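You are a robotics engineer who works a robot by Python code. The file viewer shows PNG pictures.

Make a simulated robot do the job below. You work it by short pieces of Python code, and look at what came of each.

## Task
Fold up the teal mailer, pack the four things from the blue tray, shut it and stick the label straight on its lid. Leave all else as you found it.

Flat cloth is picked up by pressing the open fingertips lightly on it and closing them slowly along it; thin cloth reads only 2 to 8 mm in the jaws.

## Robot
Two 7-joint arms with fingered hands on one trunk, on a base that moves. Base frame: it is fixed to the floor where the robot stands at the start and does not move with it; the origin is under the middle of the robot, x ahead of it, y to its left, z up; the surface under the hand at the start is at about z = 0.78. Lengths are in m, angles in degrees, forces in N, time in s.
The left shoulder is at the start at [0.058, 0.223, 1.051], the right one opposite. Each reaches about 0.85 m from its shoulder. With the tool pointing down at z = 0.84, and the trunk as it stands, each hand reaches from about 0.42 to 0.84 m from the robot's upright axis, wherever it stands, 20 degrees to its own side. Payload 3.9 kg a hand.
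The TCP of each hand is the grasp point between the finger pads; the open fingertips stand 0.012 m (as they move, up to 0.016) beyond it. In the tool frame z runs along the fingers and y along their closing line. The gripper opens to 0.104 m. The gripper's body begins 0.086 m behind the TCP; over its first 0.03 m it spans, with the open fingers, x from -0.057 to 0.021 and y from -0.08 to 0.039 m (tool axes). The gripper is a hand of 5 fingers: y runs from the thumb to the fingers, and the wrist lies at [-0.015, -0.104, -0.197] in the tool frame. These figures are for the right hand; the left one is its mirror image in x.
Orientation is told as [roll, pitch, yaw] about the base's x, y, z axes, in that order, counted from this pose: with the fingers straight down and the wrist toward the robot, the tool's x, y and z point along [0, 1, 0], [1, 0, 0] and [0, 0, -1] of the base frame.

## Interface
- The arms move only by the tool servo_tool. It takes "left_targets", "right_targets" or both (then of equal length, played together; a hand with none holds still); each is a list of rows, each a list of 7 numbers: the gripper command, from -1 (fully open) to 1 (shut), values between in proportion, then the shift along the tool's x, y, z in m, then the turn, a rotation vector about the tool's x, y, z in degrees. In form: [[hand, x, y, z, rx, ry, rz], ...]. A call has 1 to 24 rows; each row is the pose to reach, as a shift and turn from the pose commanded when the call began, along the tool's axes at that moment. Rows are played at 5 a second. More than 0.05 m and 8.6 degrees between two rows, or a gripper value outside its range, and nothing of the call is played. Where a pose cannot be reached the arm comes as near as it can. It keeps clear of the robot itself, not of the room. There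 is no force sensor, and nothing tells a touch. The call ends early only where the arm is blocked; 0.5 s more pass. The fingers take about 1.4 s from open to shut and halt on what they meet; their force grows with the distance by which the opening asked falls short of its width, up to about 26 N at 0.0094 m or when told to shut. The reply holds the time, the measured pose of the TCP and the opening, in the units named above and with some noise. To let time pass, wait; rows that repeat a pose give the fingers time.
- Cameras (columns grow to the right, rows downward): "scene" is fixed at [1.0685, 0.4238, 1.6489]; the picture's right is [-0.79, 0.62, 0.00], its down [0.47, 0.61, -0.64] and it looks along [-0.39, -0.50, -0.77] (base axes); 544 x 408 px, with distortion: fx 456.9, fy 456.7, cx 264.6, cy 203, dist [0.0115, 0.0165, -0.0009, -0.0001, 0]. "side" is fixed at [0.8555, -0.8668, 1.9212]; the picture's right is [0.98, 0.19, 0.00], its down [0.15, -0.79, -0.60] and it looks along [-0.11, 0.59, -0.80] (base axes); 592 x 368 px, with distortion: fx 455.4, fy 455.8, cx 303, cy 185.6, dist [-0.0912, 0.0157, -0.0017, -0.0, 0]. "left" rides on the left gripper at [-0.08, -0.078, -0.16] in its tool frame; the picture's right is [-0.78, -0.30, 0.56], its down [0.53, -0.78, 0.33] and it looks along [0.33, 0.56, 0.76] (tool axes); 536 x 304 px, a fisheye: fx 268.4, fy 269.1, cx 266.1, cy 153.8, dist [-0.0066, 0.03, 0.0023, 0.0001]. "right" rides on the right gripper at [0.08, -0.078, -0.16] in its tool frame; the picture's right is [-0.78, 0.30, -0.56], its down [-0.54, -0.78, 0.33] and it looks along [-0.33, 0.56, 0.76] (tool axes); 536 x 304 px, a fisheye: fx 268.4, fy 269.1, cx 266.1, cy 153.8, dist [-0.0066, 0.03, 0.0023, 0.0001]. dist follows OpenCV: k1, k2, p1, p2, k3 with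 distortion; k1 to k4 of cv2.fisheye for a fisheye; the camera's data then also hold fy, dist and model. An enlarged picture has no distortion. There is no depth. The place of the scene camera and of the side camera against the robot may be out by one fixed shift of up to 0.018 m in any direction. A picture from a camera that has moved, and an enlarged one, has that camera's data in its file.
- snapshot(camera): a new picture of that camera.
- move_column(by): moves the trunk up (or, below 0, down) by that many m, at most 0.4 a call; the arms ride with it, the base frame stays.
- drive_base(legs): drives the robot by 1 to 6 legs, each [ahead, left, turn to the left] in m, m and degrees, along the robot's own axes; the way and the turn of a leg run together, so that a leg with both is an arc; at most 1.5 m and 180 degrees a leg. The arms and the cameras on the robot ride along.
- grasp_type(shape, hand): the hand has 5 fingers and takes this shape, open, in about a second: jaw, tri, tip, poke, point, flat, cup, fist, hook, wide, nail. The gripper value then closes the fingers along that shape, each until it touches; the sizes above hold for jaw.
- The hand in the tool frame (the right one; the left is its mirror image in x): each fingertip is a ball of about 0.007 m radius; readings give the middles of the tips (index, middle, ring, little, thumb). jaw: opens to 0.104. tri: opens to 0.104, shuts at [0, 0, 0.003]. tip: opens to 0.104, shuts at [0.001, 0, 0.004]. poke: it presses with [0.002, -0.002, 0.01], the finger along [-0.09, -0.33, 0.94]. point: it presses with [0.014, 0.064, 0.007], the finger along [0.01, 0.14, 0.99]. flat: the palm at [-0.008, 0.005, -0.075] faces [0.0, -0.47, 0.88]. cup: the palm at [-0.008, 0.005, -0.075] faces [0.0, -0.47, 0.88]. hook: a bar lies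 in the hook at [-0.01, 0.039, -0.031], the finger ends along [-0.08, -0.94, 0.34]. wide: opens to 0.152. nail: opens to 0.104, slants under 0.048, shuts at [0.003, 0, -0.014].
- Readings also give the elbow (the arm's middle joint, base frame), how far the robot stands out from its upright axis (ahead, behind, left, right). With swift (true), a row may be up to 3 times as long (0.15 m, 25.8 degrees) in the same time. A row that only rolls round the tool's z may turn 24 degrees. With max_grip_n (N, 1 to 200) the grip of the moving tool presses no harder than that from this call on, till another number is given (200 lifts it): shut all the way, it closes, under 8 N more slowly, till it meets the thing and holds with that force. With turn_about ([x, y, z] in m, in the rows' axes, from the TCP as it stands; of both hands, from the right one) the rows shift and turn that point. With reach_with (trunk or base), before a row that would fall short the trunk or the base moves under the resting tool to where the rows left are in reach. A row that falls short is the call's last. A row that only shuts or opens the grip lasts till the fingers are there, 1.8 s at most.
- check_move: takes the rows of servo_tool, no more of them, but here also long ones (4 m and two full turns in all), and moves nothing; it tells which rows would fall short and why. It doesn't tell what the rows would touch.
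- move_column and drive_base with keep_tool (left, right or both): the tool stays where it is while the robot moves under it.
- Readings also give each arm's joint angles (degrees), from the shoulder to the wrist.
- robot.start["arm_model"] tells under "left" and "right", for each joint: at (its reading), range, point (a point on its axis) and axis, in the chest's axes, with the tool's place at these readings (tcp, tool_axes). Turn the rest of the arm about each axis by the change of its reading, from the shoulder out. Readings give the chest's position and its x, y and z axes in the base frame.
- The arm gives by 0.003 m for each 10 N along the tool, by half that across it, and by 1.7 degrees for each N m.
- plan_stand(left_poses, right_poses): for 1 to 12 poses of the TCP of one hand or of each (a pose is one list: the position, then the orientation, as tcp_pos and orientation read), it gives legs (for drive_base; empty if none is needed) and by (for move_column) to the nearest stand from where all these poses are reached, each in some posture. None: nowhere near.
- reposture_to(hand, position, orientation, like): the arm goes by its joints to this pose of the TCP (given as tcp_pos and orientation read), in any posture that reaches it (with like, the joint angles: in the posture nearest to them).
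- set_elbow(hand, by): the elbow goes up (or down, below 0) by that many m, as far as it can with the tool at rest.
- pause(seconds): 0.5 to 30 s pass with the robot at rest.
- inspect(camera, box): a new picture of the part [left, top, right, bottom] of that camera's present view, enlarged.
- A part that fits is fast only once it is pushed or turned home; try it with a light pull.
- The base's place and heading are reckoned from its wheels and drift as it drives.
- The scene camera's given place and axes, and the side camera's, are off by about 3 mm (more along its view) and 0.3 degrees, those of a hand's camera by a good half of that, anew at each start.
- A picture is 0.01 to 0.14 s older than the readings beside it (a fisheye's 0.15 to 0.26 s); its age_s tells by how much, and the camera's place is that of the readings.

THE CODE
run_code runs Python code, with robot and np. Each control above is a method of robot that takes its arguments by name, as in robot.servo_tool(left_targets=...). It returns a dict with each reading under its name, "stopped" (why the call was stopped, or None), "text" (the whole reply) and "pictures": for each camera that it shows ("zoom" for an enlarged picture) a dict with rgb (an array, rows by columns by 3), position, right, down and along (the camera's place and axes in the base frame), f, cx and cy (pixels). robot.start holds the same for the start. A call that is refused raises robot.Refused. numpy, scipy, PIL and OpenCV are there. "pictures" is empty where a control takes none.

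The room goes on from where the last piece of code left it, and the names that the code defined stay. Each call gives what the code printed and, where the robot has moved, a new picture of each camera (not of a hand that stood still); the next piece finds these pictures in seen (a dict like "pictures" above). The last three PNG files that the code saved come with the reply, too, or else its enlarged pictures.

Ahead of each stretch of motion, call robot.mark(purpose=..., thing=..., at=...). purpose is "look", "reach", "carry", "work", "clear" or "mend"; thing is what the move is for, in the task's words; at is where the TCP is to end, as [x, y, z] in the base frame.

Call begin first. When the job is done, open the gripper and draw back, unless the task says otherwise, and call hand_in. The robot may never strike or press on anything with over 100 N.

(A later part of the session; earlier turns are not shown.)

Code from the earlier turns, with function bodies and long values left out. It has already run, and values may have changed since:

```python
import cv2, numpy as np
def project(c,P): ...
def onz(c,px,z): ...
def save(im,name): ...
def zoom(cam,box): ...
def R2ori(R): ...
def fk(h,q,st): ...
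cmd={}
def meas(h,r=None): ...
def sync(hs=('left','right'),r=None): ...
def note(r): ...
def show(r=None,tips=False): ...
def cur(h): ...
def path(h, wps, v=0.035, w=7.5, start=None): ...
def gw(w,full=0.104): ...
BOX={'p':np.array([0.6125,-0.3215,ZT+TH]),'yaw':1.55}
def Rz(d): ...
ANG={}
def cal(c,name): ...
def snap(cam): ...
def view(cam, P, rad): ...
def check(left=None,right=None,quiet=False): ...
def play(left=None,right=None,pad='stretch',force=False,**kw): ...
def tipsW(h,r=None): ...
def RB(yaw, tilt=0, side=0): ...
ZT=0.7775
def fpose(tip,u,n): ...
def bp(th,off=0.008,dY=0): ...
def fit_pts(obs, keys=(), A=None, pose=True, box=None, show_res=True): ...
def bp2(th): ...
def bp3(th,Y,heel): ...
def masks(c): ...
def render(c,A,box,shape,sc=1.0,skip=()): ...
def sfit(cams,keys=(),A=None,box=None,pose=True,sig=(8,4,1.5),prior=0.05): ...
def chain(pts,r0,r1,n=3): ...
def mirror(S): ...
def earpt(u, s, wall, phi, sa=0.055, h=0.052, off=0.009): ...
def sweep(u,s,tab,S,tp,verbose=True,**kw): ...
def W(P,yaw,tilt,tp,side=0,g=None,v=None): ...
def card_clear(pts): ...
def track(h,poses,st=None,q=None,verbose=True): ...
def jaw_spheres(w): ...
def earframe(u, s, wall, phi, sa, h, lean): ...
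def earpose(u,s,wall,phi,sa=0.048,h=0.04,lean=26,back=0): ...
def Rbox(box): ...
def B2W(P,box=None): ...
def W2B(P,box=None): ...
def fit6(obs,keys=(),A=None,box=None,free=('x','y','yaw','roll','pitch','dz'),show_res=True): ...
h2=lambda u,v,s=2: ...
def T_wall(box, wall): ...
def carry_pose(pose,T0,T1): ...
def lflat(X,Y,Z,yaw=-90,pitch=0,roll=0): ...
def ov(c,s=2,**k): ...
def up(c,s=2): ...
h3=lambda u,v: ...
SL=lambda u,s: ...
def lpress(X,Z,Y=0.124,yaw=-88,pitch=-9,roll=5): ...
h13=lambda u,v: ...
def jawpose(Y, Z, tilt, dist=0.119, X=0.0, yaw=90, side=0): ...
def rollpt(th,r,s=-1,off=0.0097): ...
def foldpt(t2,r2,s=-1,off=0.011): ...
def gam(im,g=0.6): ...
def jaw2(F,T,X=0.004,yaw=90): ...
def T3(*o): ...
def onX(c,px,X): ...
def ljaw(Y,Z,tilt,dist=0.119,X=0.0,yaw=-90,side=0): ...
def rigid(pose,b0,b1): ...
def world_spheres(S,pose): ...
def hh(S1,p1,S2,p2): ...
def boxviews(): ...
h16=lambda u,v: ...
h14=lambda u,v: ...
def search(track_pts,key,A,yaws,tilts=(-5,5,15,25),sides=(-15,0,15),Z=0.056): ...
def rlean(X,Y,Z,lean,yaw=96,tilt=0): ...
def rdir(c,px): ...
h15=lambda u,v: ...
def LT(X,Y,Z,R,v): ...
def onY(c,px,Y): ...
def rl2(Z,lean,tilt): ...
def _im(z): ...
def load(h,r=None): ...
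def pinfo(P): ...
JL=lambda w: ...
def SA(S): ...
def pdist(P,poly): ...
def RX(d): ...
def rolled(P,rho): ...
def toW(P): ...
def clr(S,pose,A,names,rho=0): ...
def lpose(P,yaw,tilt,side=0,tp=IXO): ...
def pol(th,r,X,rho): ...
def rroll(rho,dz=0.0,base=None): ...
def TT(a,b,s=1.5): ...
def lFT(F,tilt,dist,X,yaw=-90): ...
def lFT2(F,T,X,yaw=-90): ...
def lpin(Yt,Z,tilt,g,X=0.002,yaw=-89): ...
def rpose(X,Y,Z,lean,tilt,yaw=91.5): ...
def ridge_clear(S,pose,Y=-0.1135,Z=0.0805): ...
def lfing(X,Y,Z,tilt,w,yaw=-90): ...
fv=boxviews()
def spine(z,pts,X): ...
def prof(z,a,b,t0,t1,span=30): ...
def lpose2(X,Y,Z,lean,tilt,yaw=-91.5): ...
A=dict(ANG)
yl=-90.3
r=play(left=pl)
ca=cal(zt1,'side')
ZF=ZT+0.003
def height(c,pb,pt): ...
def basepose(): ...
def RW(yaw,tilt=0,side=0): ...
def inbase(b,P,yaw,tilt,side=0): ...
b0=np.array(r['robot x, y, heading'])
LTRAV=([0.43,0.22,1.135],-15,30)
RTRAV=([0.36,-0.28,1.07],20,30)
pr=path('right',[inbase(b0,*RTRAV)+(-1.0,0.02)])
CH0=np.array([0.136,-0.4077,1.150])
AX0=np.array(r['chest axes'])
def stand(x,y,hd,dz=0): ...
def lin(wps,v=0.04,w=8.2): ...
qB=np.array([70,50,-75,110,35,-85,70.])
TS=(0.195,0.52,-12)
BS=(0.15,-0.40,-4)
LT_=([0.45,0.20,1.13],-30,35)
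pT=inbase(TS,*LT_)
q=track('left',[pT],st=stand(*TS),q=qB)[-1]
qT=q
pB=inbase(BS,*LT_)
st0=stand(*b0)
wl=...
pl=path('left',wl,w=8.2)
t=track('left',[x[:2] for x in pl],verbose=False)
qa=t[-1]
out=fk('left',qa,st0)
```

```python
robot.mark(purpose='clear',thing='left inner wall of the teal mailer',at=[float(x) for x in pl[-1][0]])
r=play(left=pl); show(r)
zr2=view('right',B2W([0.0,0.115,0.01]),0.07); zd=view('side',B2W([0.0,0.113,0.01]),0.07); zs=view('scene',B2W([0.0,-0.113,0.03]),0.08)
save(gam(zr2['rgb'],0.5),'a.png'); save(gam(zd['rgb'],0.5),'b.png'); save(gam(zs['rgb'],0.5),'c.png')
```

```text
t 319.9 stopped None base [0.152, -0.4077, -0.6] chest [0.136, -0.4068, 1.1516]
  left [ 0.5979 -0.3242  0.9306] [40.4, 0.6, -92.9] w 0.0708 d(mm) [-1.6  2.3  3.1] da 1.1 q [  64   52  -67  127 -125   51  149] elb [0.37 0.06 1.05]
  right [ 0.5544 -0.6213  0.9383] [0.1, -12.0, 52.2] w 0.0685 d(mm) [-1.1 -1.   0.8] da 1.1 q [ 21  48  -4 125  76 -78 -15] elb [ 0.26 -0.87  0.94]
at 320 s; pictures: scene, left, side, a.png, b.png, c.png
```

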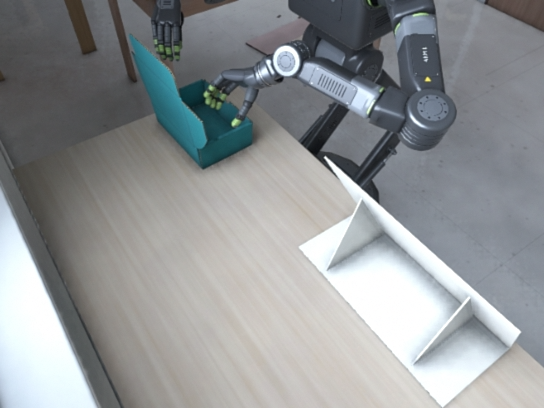

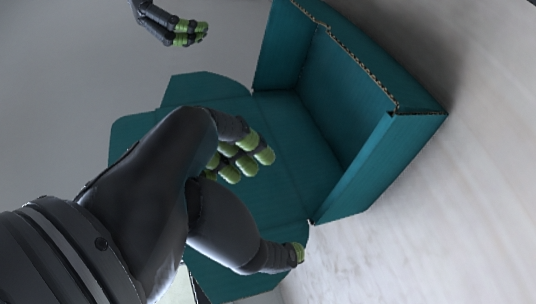

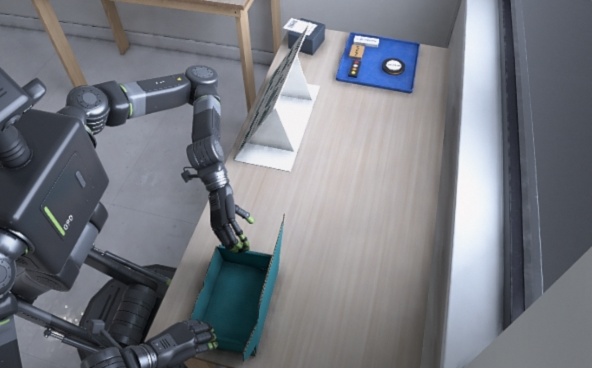

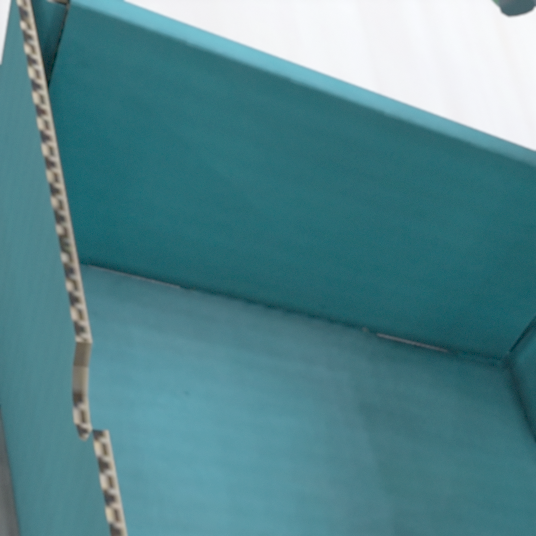

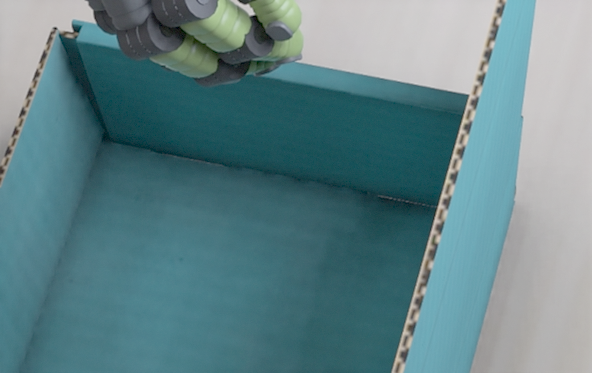

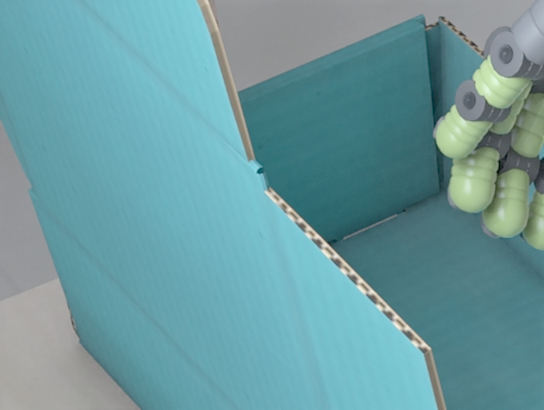

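```python
TS=(0.20,0.51,-15)
b0=np.array(r['robot x, y, heading'])
pr=path('right',[inbase(b0,*RTRAV)+(-1.0,0.025)])
pT0=inbase(b0,*LT_)
robot.mark(purpose='clear',thing='teal mailer',at=[float(x) for x in pr[-1][0]])
r=play(right=pr)
robot.mark(purpose='reach',thing='LED reel in the blue tray',at=[float(x) for x in pT0[0]])
r=robot.reposture_to(hand='left',position=[float(x) for x in pT0[0]],orientation=[float(x) for x in R2ori(pT0[1])],like=[float(x) for x in qT])
note(r); sync(); show(r); print(r['stands out'])
fv=boxviews(); res=sfit(fv,['F','B','lid','wL','wR','tuck'])
```

```text
right right hand would fall short: row 6, 7 (row 6: joint 4 at its end (1 is at the shoulder); short by 0.011 m and 3.0 degrees; the last pose is in reach with the trunk moved by -0.1 m; with reach_with the robot looks for a place from which the rows are in reach)
Traceback (most recent call last):
  File "code219", line 6, in <module>
    r=play(right=pr)
  File "code15", line 11, in play
    if not force and not check(left,right): raise RuntimeError('not in reach; nothing played')
                                            ^^^^^^^^^^^^^^^^^^^^^^^^^^^^^^^^^^^^^^^^^^^^^^^^^^
RuntimeError: not in reach; nothing played
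at 320 s; pictures: scene, side
```

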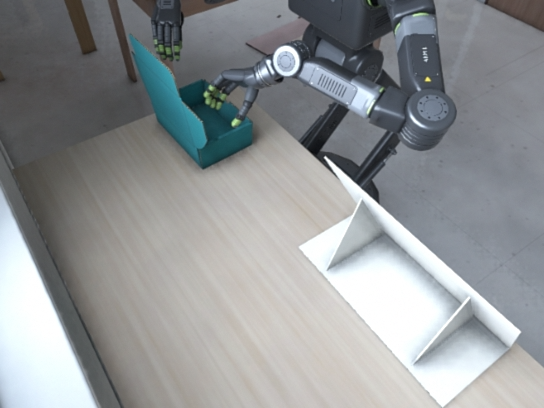

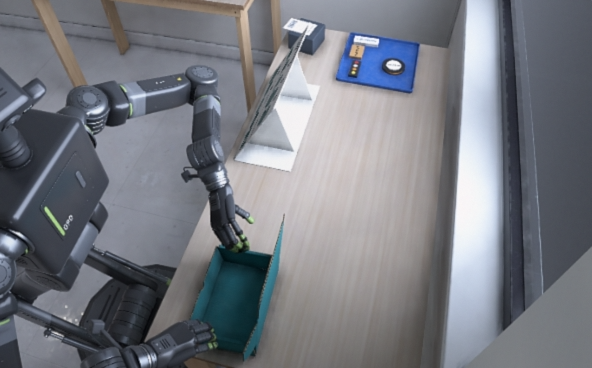

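```python
RTRAV=([0.38,-0.33,1.07],30,12)
pr=path('right',[inbase(b0,*RTRAV)+(-1.0,0.025)])
t=track('right',[pr[-1][:2]])
if check(right=pr):
    robot.mark(purpose='clear',thing='teal mailer',at=[float(x) for x in pr[-1][0]])
    r=play(right=pr)
    robot.mark(purpose='reach',thing='LED reel in the blue tray',at=[float(x) for x in pT0[0]])
    r=robot.reposture_to(hand='left',position=[float(x) for x in pT0[0]],orientation=[float(x) for x in R2ori(pT0[1])],like=[float(x) for x in qT])
    note(r); sync(); show(r); print(r['stands out'])
    fv=boxviews(); res=sfit(fv,['F','B','lid','wL','wR','tuck'])
```

```text
e 0.000 0.0 [ 23.  59.  22. 127.  84. -93.   4.] elb [ 0.24 -0.91  1.  ] wr [ 0.41 -0.82  1.24] card 0.723
t 327.4 stopped None base [0.1521, -0.4076, -0.6] chest [0.1368, -0.4075, 1.1497]
  left [ 0.6038 -0.2131  1.1299] [-0.7, -35.2, -30.2] w 0.0712 d(mm) [0. 0. 0.] da 0.0 q [ 84  78 -60 133  65 -42  38] elb [0.26 0.13 1.14]
  right [ 0.5281 -0.7412  1.0701] [0.1, -11.8, 28.5] w 0.1016 d(mm) [0. 0. 0.] da 0.0 q [ 21  63  22 127  86 -89   5] elb [ 0.23 -0.92  1.02]
[0.51, 0.388, 0.611, 0.596]
sfit [ 0.6001 -0.454   0.7802] -1.06 {'F': 86.4, 'B': 84.5, 'lid': 0.1, 'wL': 7.0, 'wR': 9.2, 'tuck': -1.7} cost 297
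at 327 s; pictures: scene, right, left, side, 1249_zoom.png, 1250_zoom.png
```

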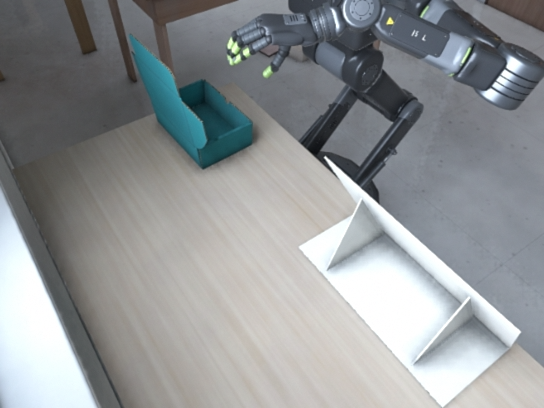

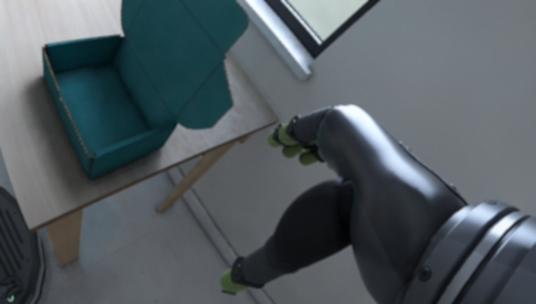

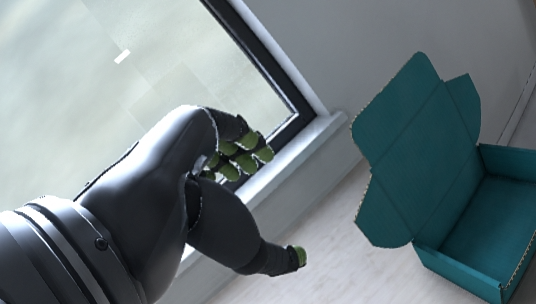

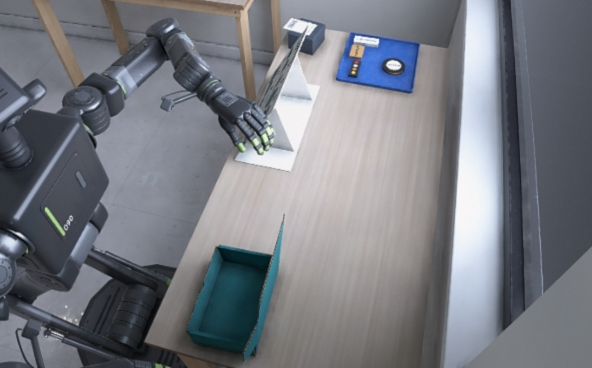

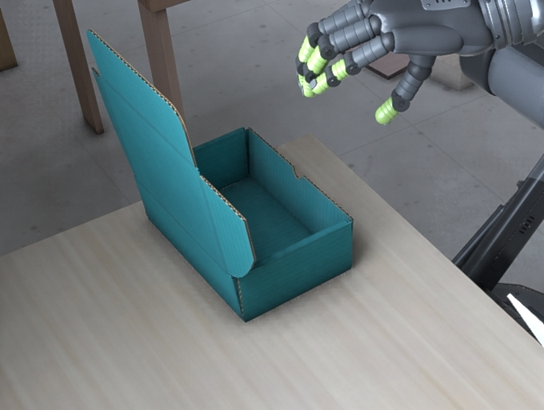

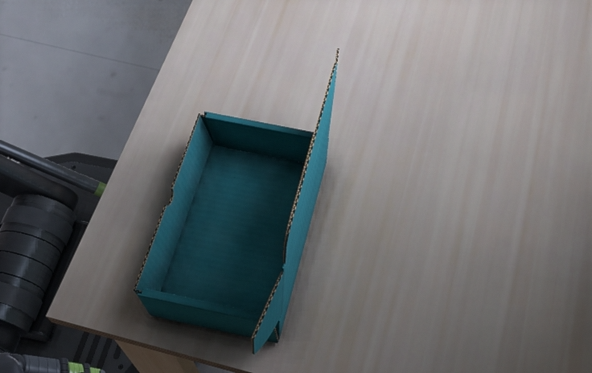

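```python
BOX.update(res[0]); ANG.update(res[1])
def leg(b,t):
    th=np.radians(t[2]-b[2]); d=(Rz(-b[2])@np.array([t[0]-b[0],t[1]-b[1],0]))[:2]
    if abs(th)>1e-6:
        V=np.array([[np.sin(th),-(1-np.cos(th))],[1-np.cos(th),np.sin(th)]])/th; d=np.linalg.solve(V,d)
    return [float(d[0]),float(d[1]),float(t[2]-b[2])]
def drive(t,purpose,thing):
    global r,bnow
    b=np.array(r['robot x, y, heading']); L=leg(b,t); print('leg',np.round(L,3))
    pl_=np.array([t[0],t[1],0])+Rz(t[2]-b[2])@(cmd['left'][0]-[b[0],b[1],0])
    robot.mark(purpose=purpose,thing=thing,at=[float(x) for x in pl_])
    r=robot.drive_base(legs=[L]); note(r); sync(); bnow=np.array(r['robot x, y, heading']); show(r)
drive(TS,'reach','LED reel in the blue tray')
cl=snap('left'); save(up(cl,2),'a.png')
```

```text
leg [ -0.077   0.918 -14.4  ]
t 332.5 stopped None base [0.1893, 0.4955, -14.5] chest [0.1789, 0.4972, 1.1487]
  left [0.679  0.5708 1.1311] [-0.8, -35.2, -44.6] w 0.0712 d(mm) [0. 0. 0.] da 0.0 q [ 84  78 -60 133  65 -42  38] elb [0.44 0.99 1.14]
  right [0.4749 0.0752 1.0697] [0.1, -12.1, 14.0] w 0.1016 d(mm) [0. 0. 0.] da 0.0 q [ 21  63  22 127  86 -89   5] elb [ 0.15 -0.03  1.02]
at 333 s; pictures: scene, right, left, side, a.png
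```

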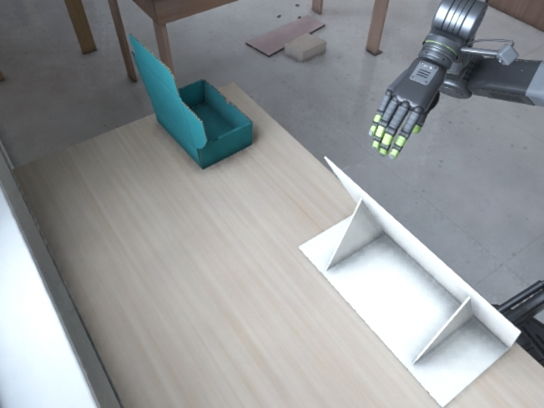

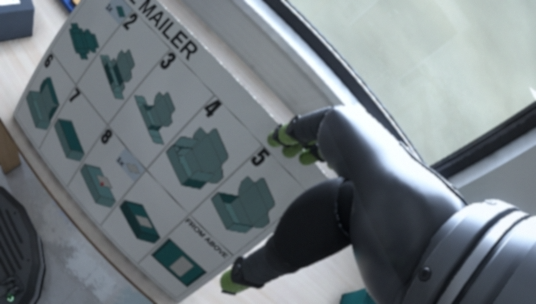

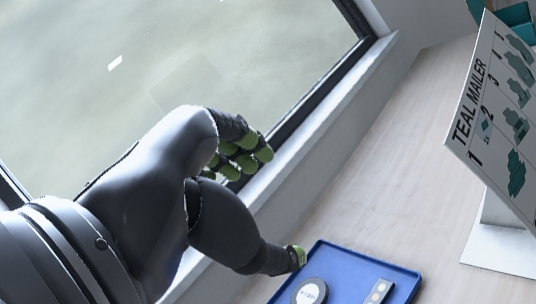

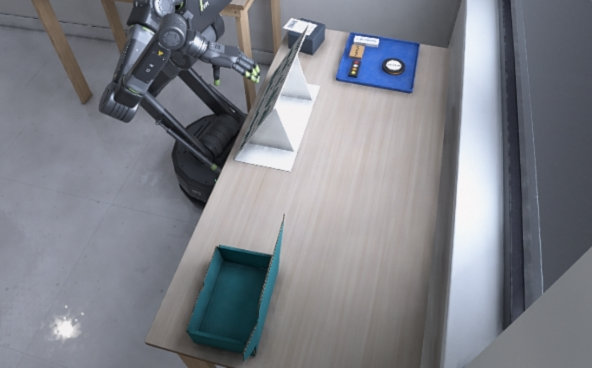

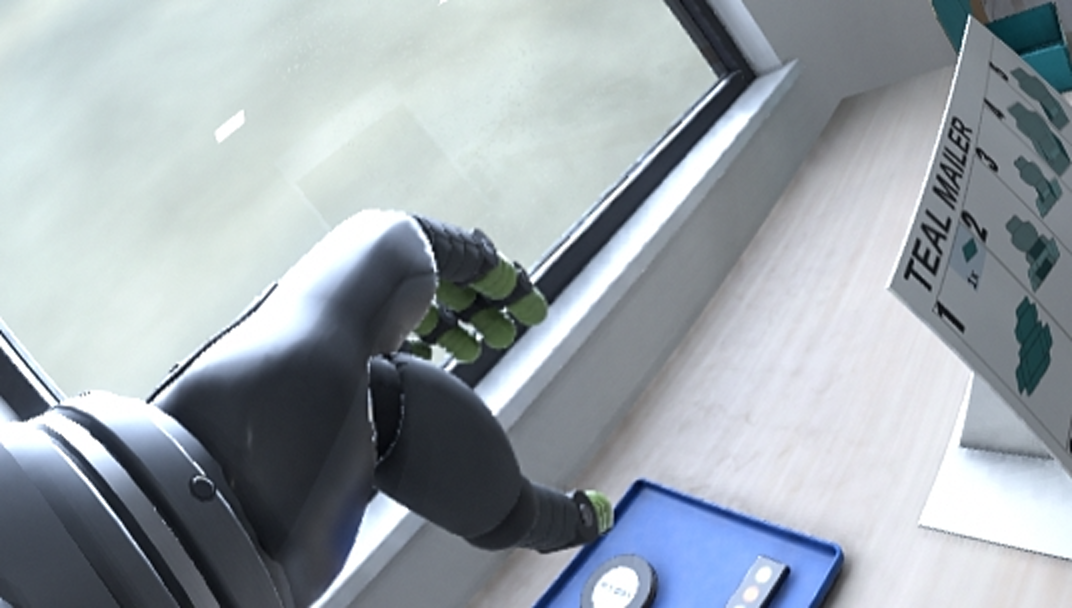

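```python
print('reel',np.round(onz(cl,(620/2,586/2),0.794),3),'tray far-right',np.round(onz(cl,(640/2,481/2),0.794),3),'near-right',np.round(onz(cl,(842/2,549/2),0.794),3),'card corner',np.round(onz(cl,(890/2,288/2),1.052),3))
z8=zoom('right',[75,130,225,300]); z5=zoom('right',[160,120,290,245]); z6=zoom('right',[15,50,105,175])
from PIL import Image
def rot(im,a): return np.array(Image.fromarray(im).rotate(a,resample=Image.BICUBIC,expand=True))
save(gam(rot(z8['rgb'],35),0.7),'a.png'); save(gam(rot(z5['rgb'],35),0.7),'b.png'); save(gam(rot(z6['rgb'],35),0.7),'c.png')
```

```text
reel [0.925 0.567 0.794] tray far-right [1.    0.442 0.794] near-right [0.719 0.456 0.794] card corner [0.618 0.428 1.052]
at 333 s; pictures: a.png, b.png, c.png
```

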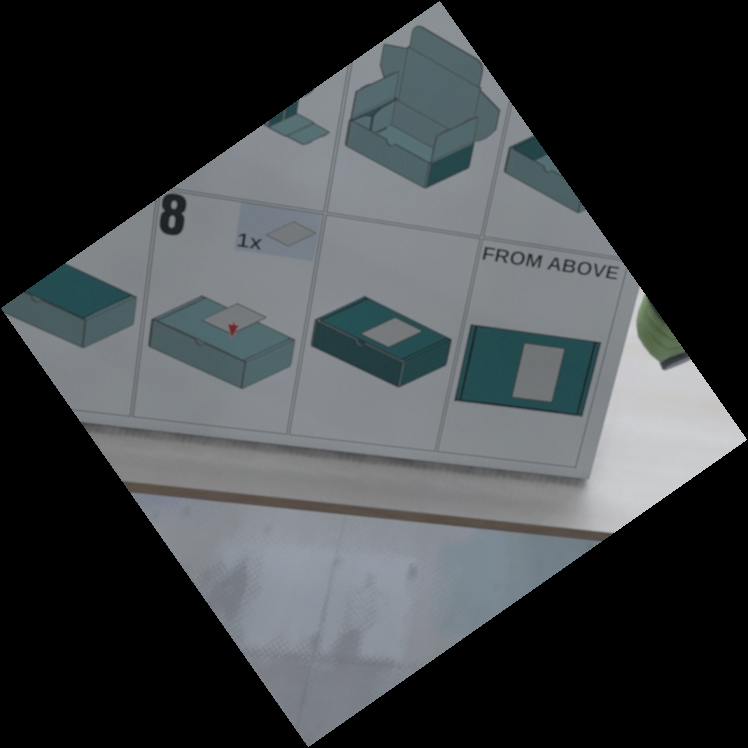

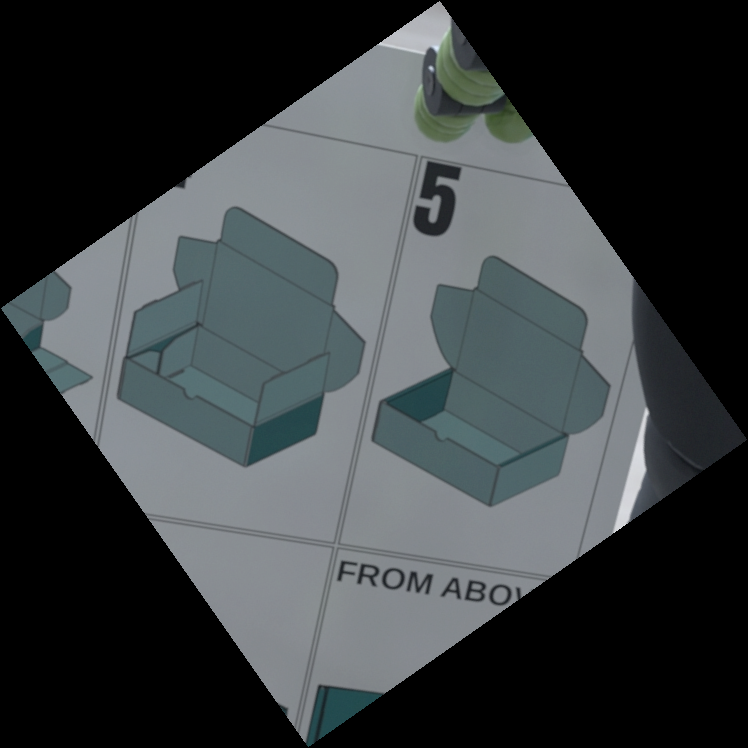

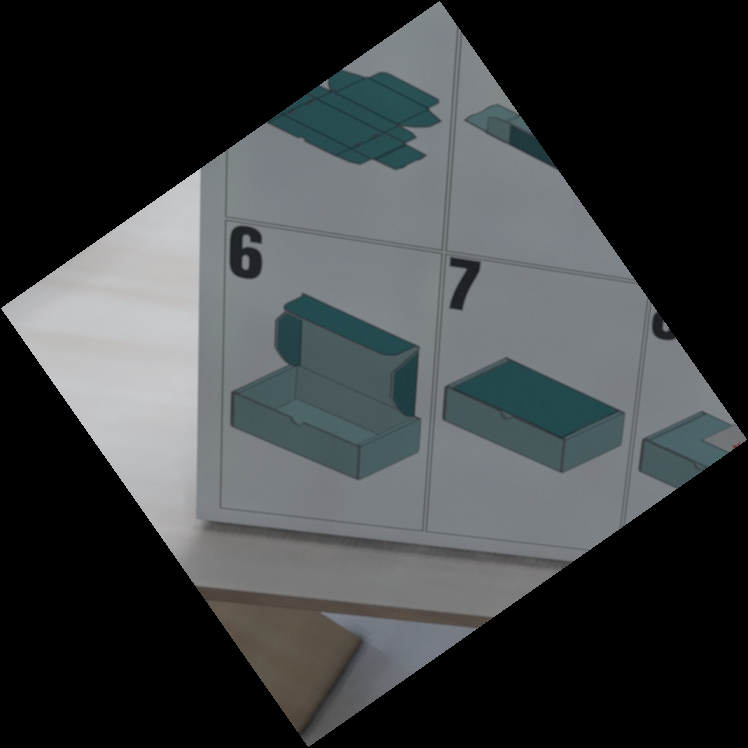

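```python
CLa=cl
pl=path('left',[(np.array([0.78,0.60,0.98]),RW(-25,6),-1.0,0.04)],w=8.2)
t=track('left',[pl[-1][:2]])
robot.mark(purpose='reach',thing='LED reel in the blue tray',at=[float(x) for x in pl[-1][0]])
r=play(left=pl); show(r)
cl=snap('left'); CLb=cl; save(up(cl,2),'a.png')
zA=view('left',np.array([0.80,0.68,0.79]),0.12); zB=view('left',np.array([0.86,0.56,0.79]),0.14)
save(zA['rgb'],'b.png'); save(zB['rgb'],'c.png')
```

```text
e 0.000 0.0 [ 83.  59. -73. 108.  61. -65.  40.] elb [0.52 0.92 1.12] wr [0.67 0.67 1.17] card 0.214
t 334.2 stopped None base [0.1893, 0.4956, -14.5] chest [0.1793, 0.4976, 1.1486]
  left [0.7801 0.6021 0.9779] [-0.4, -5.8, -25.2] w 0.1011 d(mm) [ 0.1  2.1 -2.1] da 0.4 q [ 82  60 -71 108  61 -66  40] elb [0.52 0.92 1.11]
  right [0.4755 0.0775 1.0715] [0.1, -12.0, 14.0] w 0.1016 d(mm) [0.6 2.3 1.8] da 0.1 q [ 21  63  22 127  86 -89   5] elb [ 0.15 -0.03  1.02]
at 334 s; pictures: scene, left, side, a.png, b.png, c.png
```

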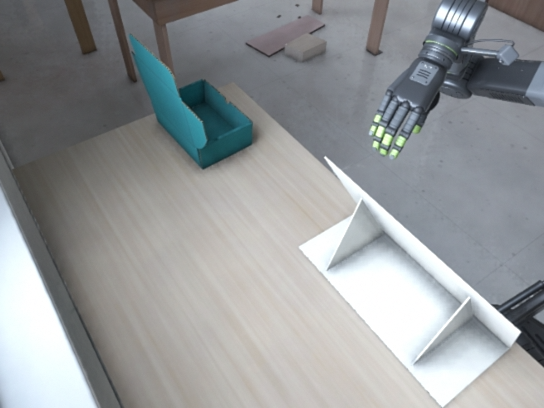

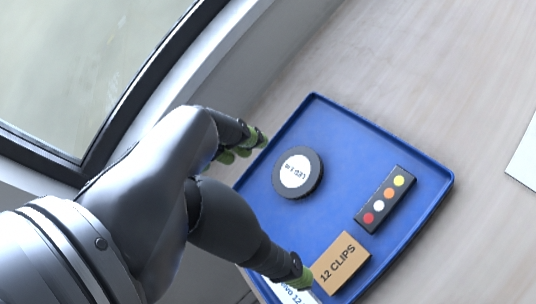

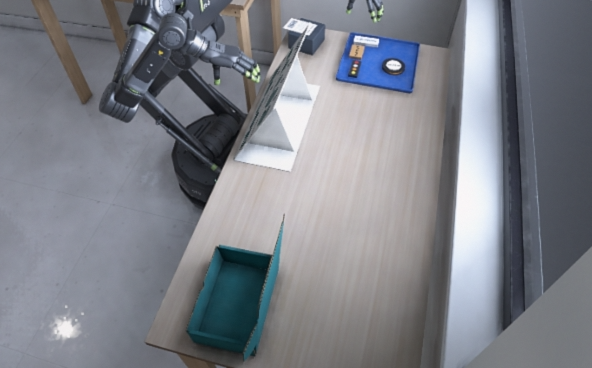

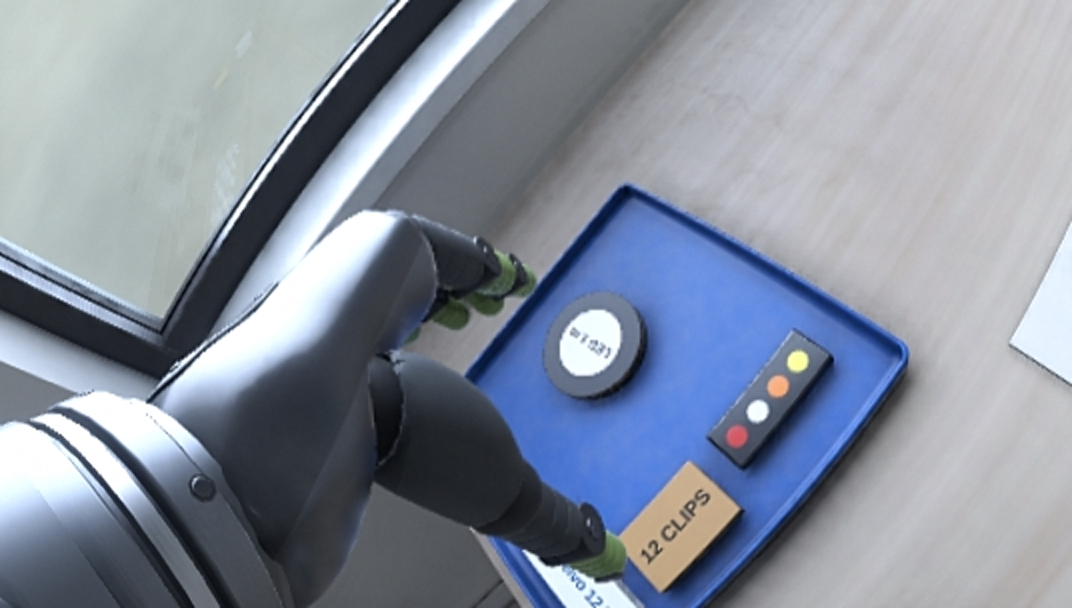

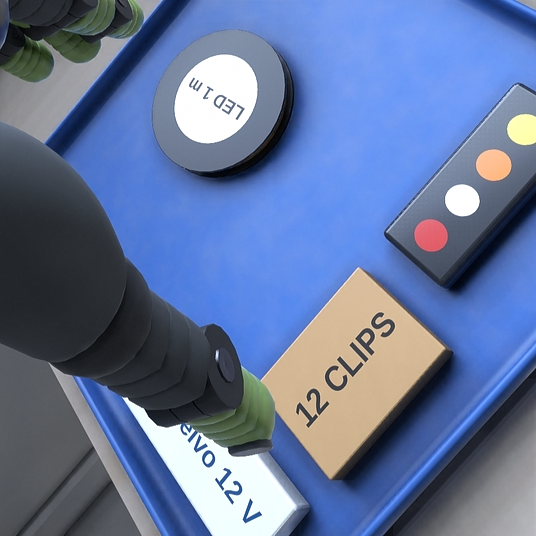

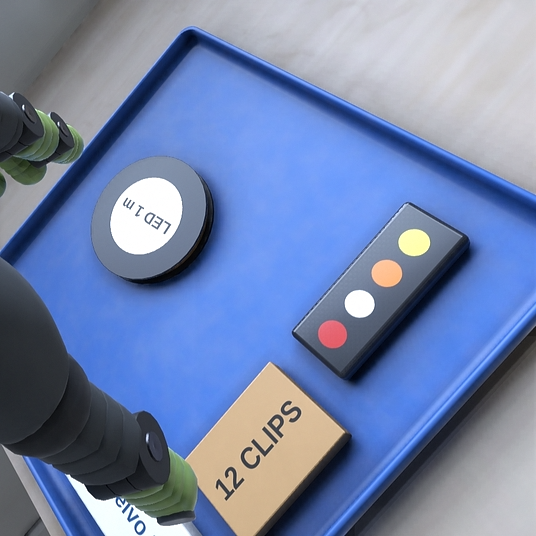

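```python
def L_(z,px,h): return onz(z,px,h)
print('card base corner',np.round(onz(cl,(1010/2,345/2),ZT+0.003),4))
print('tray corners',np.round([onz(cl,(625/2,186/2),0.794),onz(cl,(906/2,349/2),0.794)],4))
side_now=cal(snap('side'),'side'); zcard=view('side',np.array([0.67,0.44,0.78]),0.06); save(zcard['rgb'],'a.png')
pairs={'reel':((zB,(144,217)),(369,207)),'clipsFR':((zB,(270,362)),(220,172)),'clipsNR':((zB,(349,435)),(161,163)),'clipsNL':((zA,(332,478)),(176,111)),'red':((zB,(332,334)),(193,196)),'yellow':((zB,(414,242)),(180,243)),'trayFR':((cl,(625/2,186/2)),(456,329)),'trayNR':((cl,(906/2,349/2)),(99,270))}
for k,((z,p),ps) in pairs.items():
    print(k,[ (h,np.round(onz(z,p,h)[:2],3),np.round((onz(z,p,h)-onz(ca,ps,h))[:2],4)) for h in (0.792,0.80)])
def hgt(z,pb,pt): 
    B=onz(z,pb,ZF); return min(np.arange(0,0.05,0.0005),key=lambda h:np.linalg.norm(project(z,B+[0,0,h])-pt))
zC=view('left',np.array([0.92,0.575,0.79]),0.06); zD=view('left',np.array([0.765,0.66,0.79]),0.07)
save(gam(zC['rgb'],0.6),'b.png'); save(gam(zD['rgb'],0.7),'c.png')
```

```text
card base corner [0.6631 0.4179 0.7805]
tray corners [[1.0001 0.4454 0.794 ]
 [0.7201 0.4596 0.794 ]]
reel [(0.792, array([0.927, 0.578]), array([-0.0071, -0.0192])), (0.8, array([0.92 , 0.578]), array([-0.0128, -0.0089]))]
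clipsFR [(0.792, array([0.798, 0.598]), array([-0.008 , -0.0223])), (0.8, array([0.795, 0.597]), array([-0.0116, -0.0124]))]
clipsNR [(0.792, array([0.747, 0.6  ]), array([-0.0086, -0.023 ])), (0.8, array([0.745, 0.599]), array([-0.0113, -0.013 ]))]
clipsNL [(0.792, array([0.753, 0.674]), array([-0.0067, -0.0232])), (0.8, array([0.751, 0.671]), array([-0.0095, -0.0145]))]
red [(0.792, array([0.782, 0.566]), array([-0.0057, -0.0184])), (0.8, array([0.779, 0.566]), array([-0.009, -0.008]))]
yellow [(0.792, array([0.778, 0.503]), array([-0.0064, -0.0192])), (0.8, array([0.775, 0.504]), array([-0.0097, -0.0077]))]
trayFR [(0.792, array([1.002, 0.445]), array([-0.0098, -0.0143])), (0.8, array([0.994, 0.448]), array([-0.0168, -0.0019]))]
trayNR [(0.792, array([0.72 , 0.459]), array([-0.0037, -0.017 ])), (0.8, array([0.719, 0.462]), array([-0.006 , -0.0048]))]
at 334 s; pictures: a.png, b.png, c.png
```

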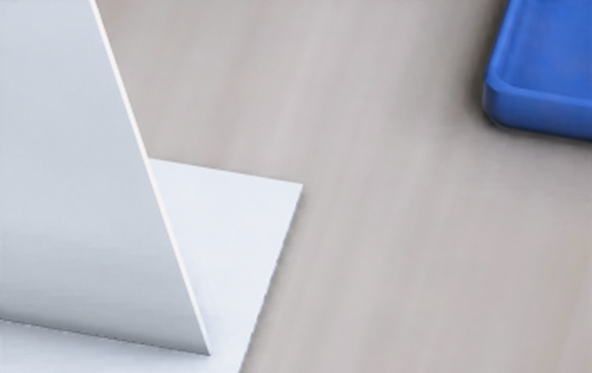

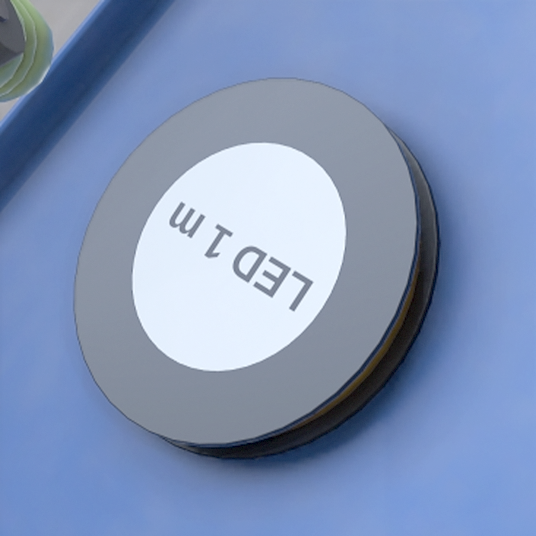

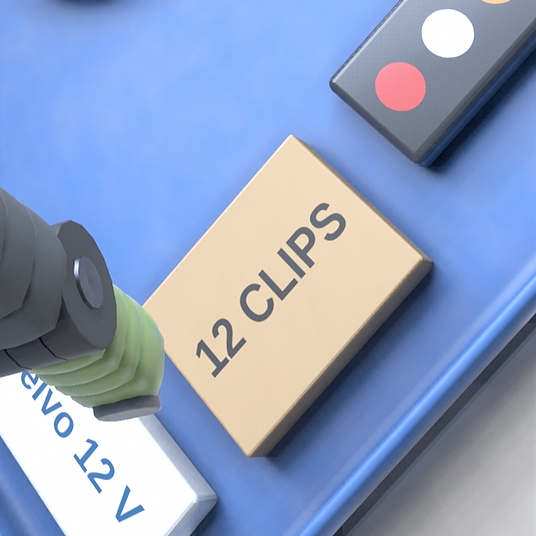

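```python
zcl=view('left',np.array([0.663,0.418,0.7805]),0.03); save(zcl['rgb'],'a.png')
off=onz(cl,(1010/2,345/2),ZT+0.003)-onz(zcard,(303,184),ZT+0.003); print('off',np.round(off,4))
def shifted(c,d): 
    c=dict(c); c['position']=np.array(c['position'])+d; return c
cs=shifted(ca,off)
for k,((z,p),ps) in pairs.items():
    P=T3((z,p),(cs,ps)); print(k,np.round(P,4),'res',np.round(project(cs,P)-ps,1))
def circfit(z,pts,h):
    P=np.array([onz(z,p,h)[:2] for p in pts]); Aa=np.c_[2*P,np.ones(len(P))]; s=np.linalg.lstsq(Aa,(P**2).sum(1),rcond=None)[0]; return np.round(s[:2],4),round(2*np.sqrt(s[2]+s[:2]@s[:2]),4)
top=[(281,78),(75,303),(416,215),(208,443),(370,108),(110,190),(100,390),(345,385)]
for h in (0.794,0.798,0.802): print(h,circfit(zC,top,h))
bot=[(439,230),(420,165),(415,330),(370,395),(300,443),(230,458)]
for h in (0.780,0.784,0.788): print('bot',h,circfit(zC,bot,h))
```

```text
off [-0.007  -0.0161  0.    ]
reel [0.926  0.5786 0.7936] res [-0.6  0.5]
clipsFR [0.7983 0.5981 0.7957] res [-1.6  0.7]
clipsNR [0.7476 0.5999 0.7964] res [-1.9  0.5]
clipsNL [0.752  0.6724 0.7976] res [-0.9  0.3]
red [0.7811 0.5656 0.794 ] res [ 0.3 -0.1]
yellow [0.7775 0.5031 0.7941] res [-0.1  0. ]
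trayFR [1.0046 0.4442 0.7903] res [-0.7  0.5]
trayNR [0.7187 0.4591 0.793 ] res [ 1.9 -0.2]
0.794 (array([0.9248, 0.5767]), np.float64(0.0895))
0.798 (array([0.9217, 0.5766]), np.float64(0.0885))
0.802 (array([0.9186, 0.5765]), np.float64(0.0874))
bot 0.78 (array([0.9286, 0.5767]), np.float64(0.0919))
bot 0.784 (array([0.9256, 0.5766]), np.float64(0.0908))
bot 0.788 (array([0.9226, 0.5765]), np.float64(0.0898))
at 334 s; pictures: a.png
```

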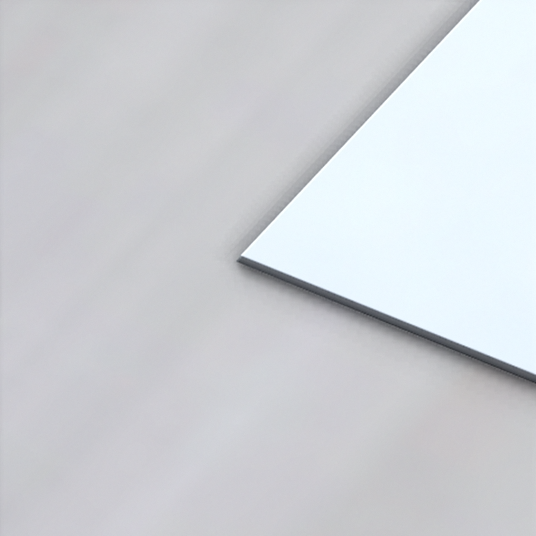

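```python
Rr=RW(-20,0); cR=np.array([0.925,0.5767])
def gp(c,z,R,xoff=0.003): 
    p=np.array([c[0],c[1],z]); return p-R[:,0]*xoff
pl=path('left',[(gp(cR-[0.008,0],0.862,Rr),Rr,-1.0,0.04),(gp(cR,0.820,Rr),Rr,-1.0,0.022)])
robot.mark(purpose='reach',thing='LED reel in the blue tray',at=[float(x) for x in pl[-1][0]])
r=play(left=pl); show(r,tips=True)
zC=view('left',np.array([0.925,0.577,0.795]),0.07); save(gam(zC['rgb'],0.7),'a.png')
```

```text
t 336.7 stopped None base [0.1893, 0.4956, -14.5] chest [0.1795, 0.4971, 1.1484]
  left [0.9223 0.5775 0.8179] [-0.5, 0.3, -20.0] w 0.1011 d(mm) [-1.6  3.6 -2.1] da 0.6 q [ 73  32 -75  55  62 -49  21] elb [0.58 0.79 1.06]
    tips [[-0.006, 0.0563, 0.0043], [0.0112, 0.0593, 0.0035], [0.0282, 0.06, 0.0002], [0.0418, 0.055, -0.0179], [0.0, -0.0582, 0.0021]]
  right [0.4755 0.0767 1.0702] [0.1, -12.0, 14.0] w 0.1016 d(mm) [0.6 1.5 0.5] da 0.1 q [ 21  63  22 127  86 -89   5] elb [ 0.14 -0.03  1.02]
    tips [[0.0065, 0.0575, 0.0034], [-0.0108, 0.0581, 0.0034], [-0.0281, 0.0599, -0.0002], [-0.0433, 0.0569, -0.019], [0.001, -0.0593, 0.0012]]
at 337 s; pictures: scene, left, side, a.png
```

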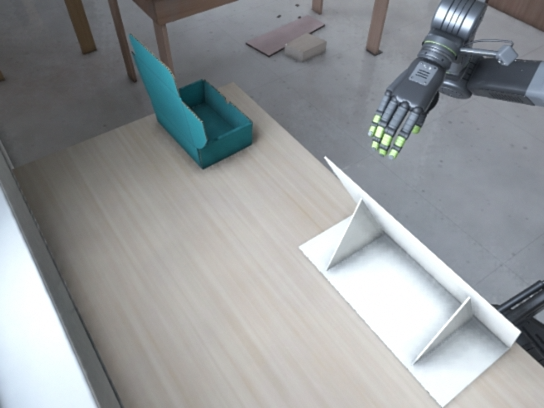

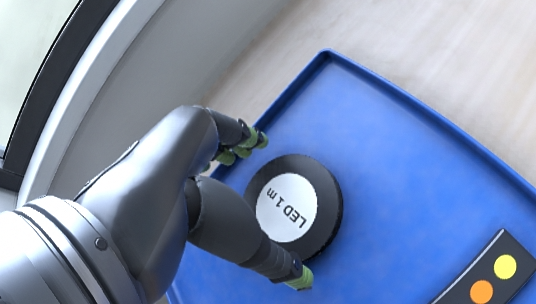

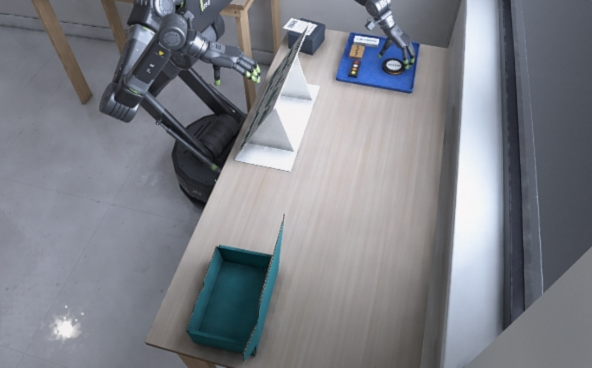

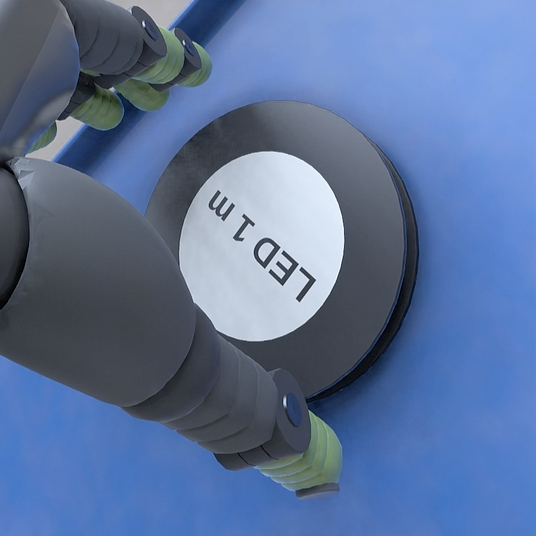

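```python
top2=[(280,100),(406,235),(375,345),(150,210),(200,130),(360,133),(320,392)]
zCold_c=None
for h in (0.790,0.792,0.794,0.796,0.798): print(h,circfit(zC,top2,h))
bot2=[(418,245),(408,305),(375,365),(335,393)]
for h in (0.780,0.783): print('bot',h,circfit(zC,bot2+[(395,175)],h))
print(np.round(tipsW('left',r),4))
```

```text
0.79 (array([0.9274, 0.578 ]), np.float64(0.0909))
0.792 (array([0.9263, 0.5775]), np.float64(0.0899))
0.794 (array([0.9252, 0.577 ]), np.float64(0.0889))
0.796 (array([0.9241, 0.5765]), np.float64(0.088))
0.798 (array([0.923, 0.576]), np.float64(0.087))
bot 0.78 (array([0.9252, 0.578 ]), np.float64(0.087))
bot 0.783 (array([0.9236, 0.5773]), np.float64(0.0857))
[[0.9726 0.5516 0.8134]
 [0.9816 0.5666 0.814 ]
 [0.9884 0.5822 0.8171]
 [0.9888 0.5968 0.8352]
 [0.868  0.5984 0.8161]]
at 337 s; pictures: none, as the robot has not moved
```

```python
bias=meas('left')[0]-cmd['left'][0]
pg=gp(cR,0.7928,Rr)-bias
pl=[(pg+[0,0,0.014],Rr,-1.0),(pg+[0,0,0.005],Rr,-1.0),(pg,Rr,-1.0),(pg,Rr,1.0)]
robot.mark(purpose='reach',thing='LED reel in the blue tray',at=[float(x) for x in pg])
r=play(left=pl,max_grip_n=16); show(r,tips=True); print(np.round(tipsW('left',r),4))
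zC=view('left',np.array([0.925,0.577,0.795]),0.07); save(gam(zC['rgb'],0.7),'a.png')
```

```text
t 338.5 stopped None base [0.1893, 0.4956, -14.5] chest [0.1799, 0.4966, 1.1498]
  left [0.9259 0.5732 0.7953] [-0.5, -0.4, -20.1] w 0.0929 d(mm) [0.4 2.9 0.4] da 0.6 q [ 71  30 -75  52  61 -45  20] elb [0.57 0.78 1.04]
    tips [[-0.0058, 0.0566, 0.0032], [0.0115, 0.0516, 0.0039], [0.0277, 0.046, -0.0003], [0.043, 0.0445, -0.013], [0.0004, -0.0541, 0.0033]]
  right [0.4751 0.0765 1.07  ] [0.1, -12.0, 14.0] w 0.1016 d(mm) [0.2 1.3 0.3] da 0.1 q [ 21  63  22 127  86 -89   5] elb [ 0.14 -0.03  1.02]
    tips [[0.0065, 0.0575, 0.0034], [-0.0108, 0.0581, 0.0034], [-0.0281, 0.0599, -0.0002], [-0.0433, 0.0569, -0.019], [0.001, -0.0593, 0.0012]]
[[0.9766 0.5473 0.7926]
 [0.9782 0.5652 0.7917]
 [0.9788 0.5824 0.7957]
 [0.9829 0.5974 0.8082]
 [0.8756 0.5931 0.7916]]
at 339 s; pictures: scene, left, side, a.png
```

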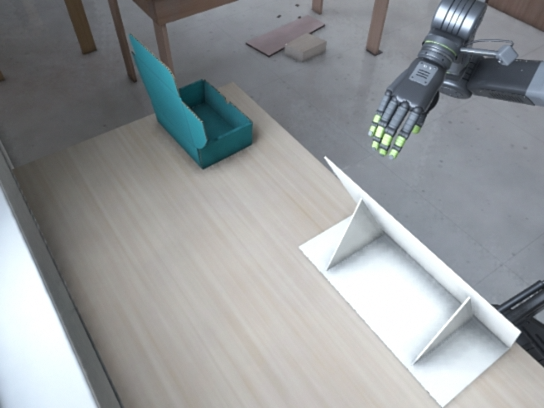

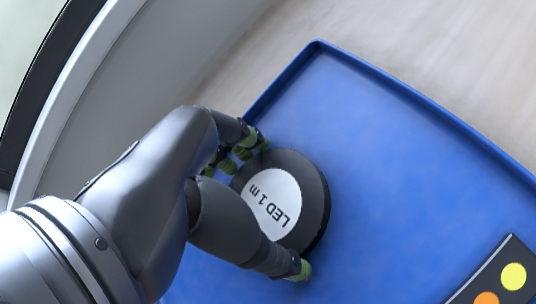

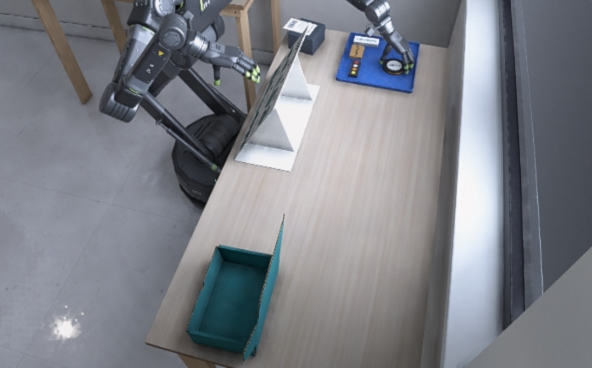

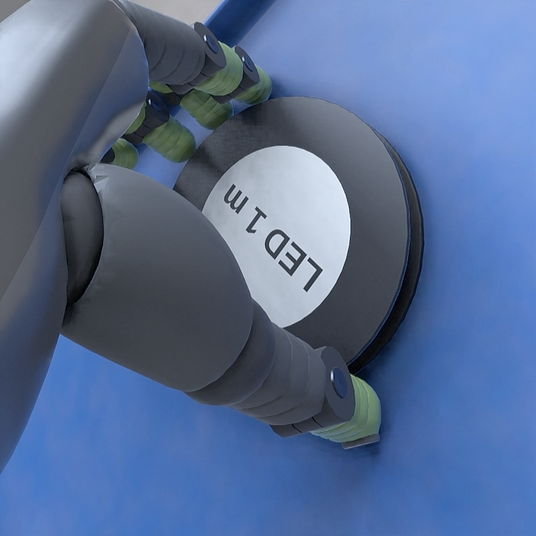

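```python
pl=[(pg+[0,0,dz],Rr,1.0) for dz in (0.004,0.014,0.030,0.050)]
robot.mark(purpose='carry',thing='LED reel',at=[float(x) for x in pl[-1][0]])
r=play(left=pl); show(r,tips=True)
zC=view('left',meas('left')[0],0.07); save(gam(zC['rgb'],0.7),'a.png')
zs_=view('side',np.array([0.93,0.59,0.83]),0.09); save(zs_['rgb'],'b.png')
```

```text
t 339.9 stopped None base [0.1893, 0.4956, -14.5] chest [0.1791, 0.4978, 1.1479]
  left [0.9239 0.5732 0.8434] [-0.5, 0.3, -20.0] w 0.0909 d(mm) [-1.6  2.9 -1.5] da 0.6 q [ 76  33 -75  57  63 -51  22] elb [0.58 0.79 1.07]
    tips [[-0.006, 0.0485, 0.005], [0.0113, 0.0481, 0.0044], [0.0276, 0.043, 0.0012], [0.0432, 0.0456, -0.0144], [-0.0016, -0.0518, 0.0037]]
  right [0.4757 0.0767 1.0699] [0.1, -12.0, 14.0] w 0.1016 d(mm) [0.8 1.5 0.2] da 0.1 q [ 21  63  22 127  86 -89   5] elb [ 0.15 -0.03  1.02]
    tips [[0.0065, 0.0575, 0.0034], [-0.0108, 0.0581, 0.0034], [-0.0281, 0.0599, -0.0002], [-0.0433, 0.0569, -0.019], [0.001, -0.0593, 0.0012]]
at 340 s; pictures: scene, left, side, a.png, b.png
```

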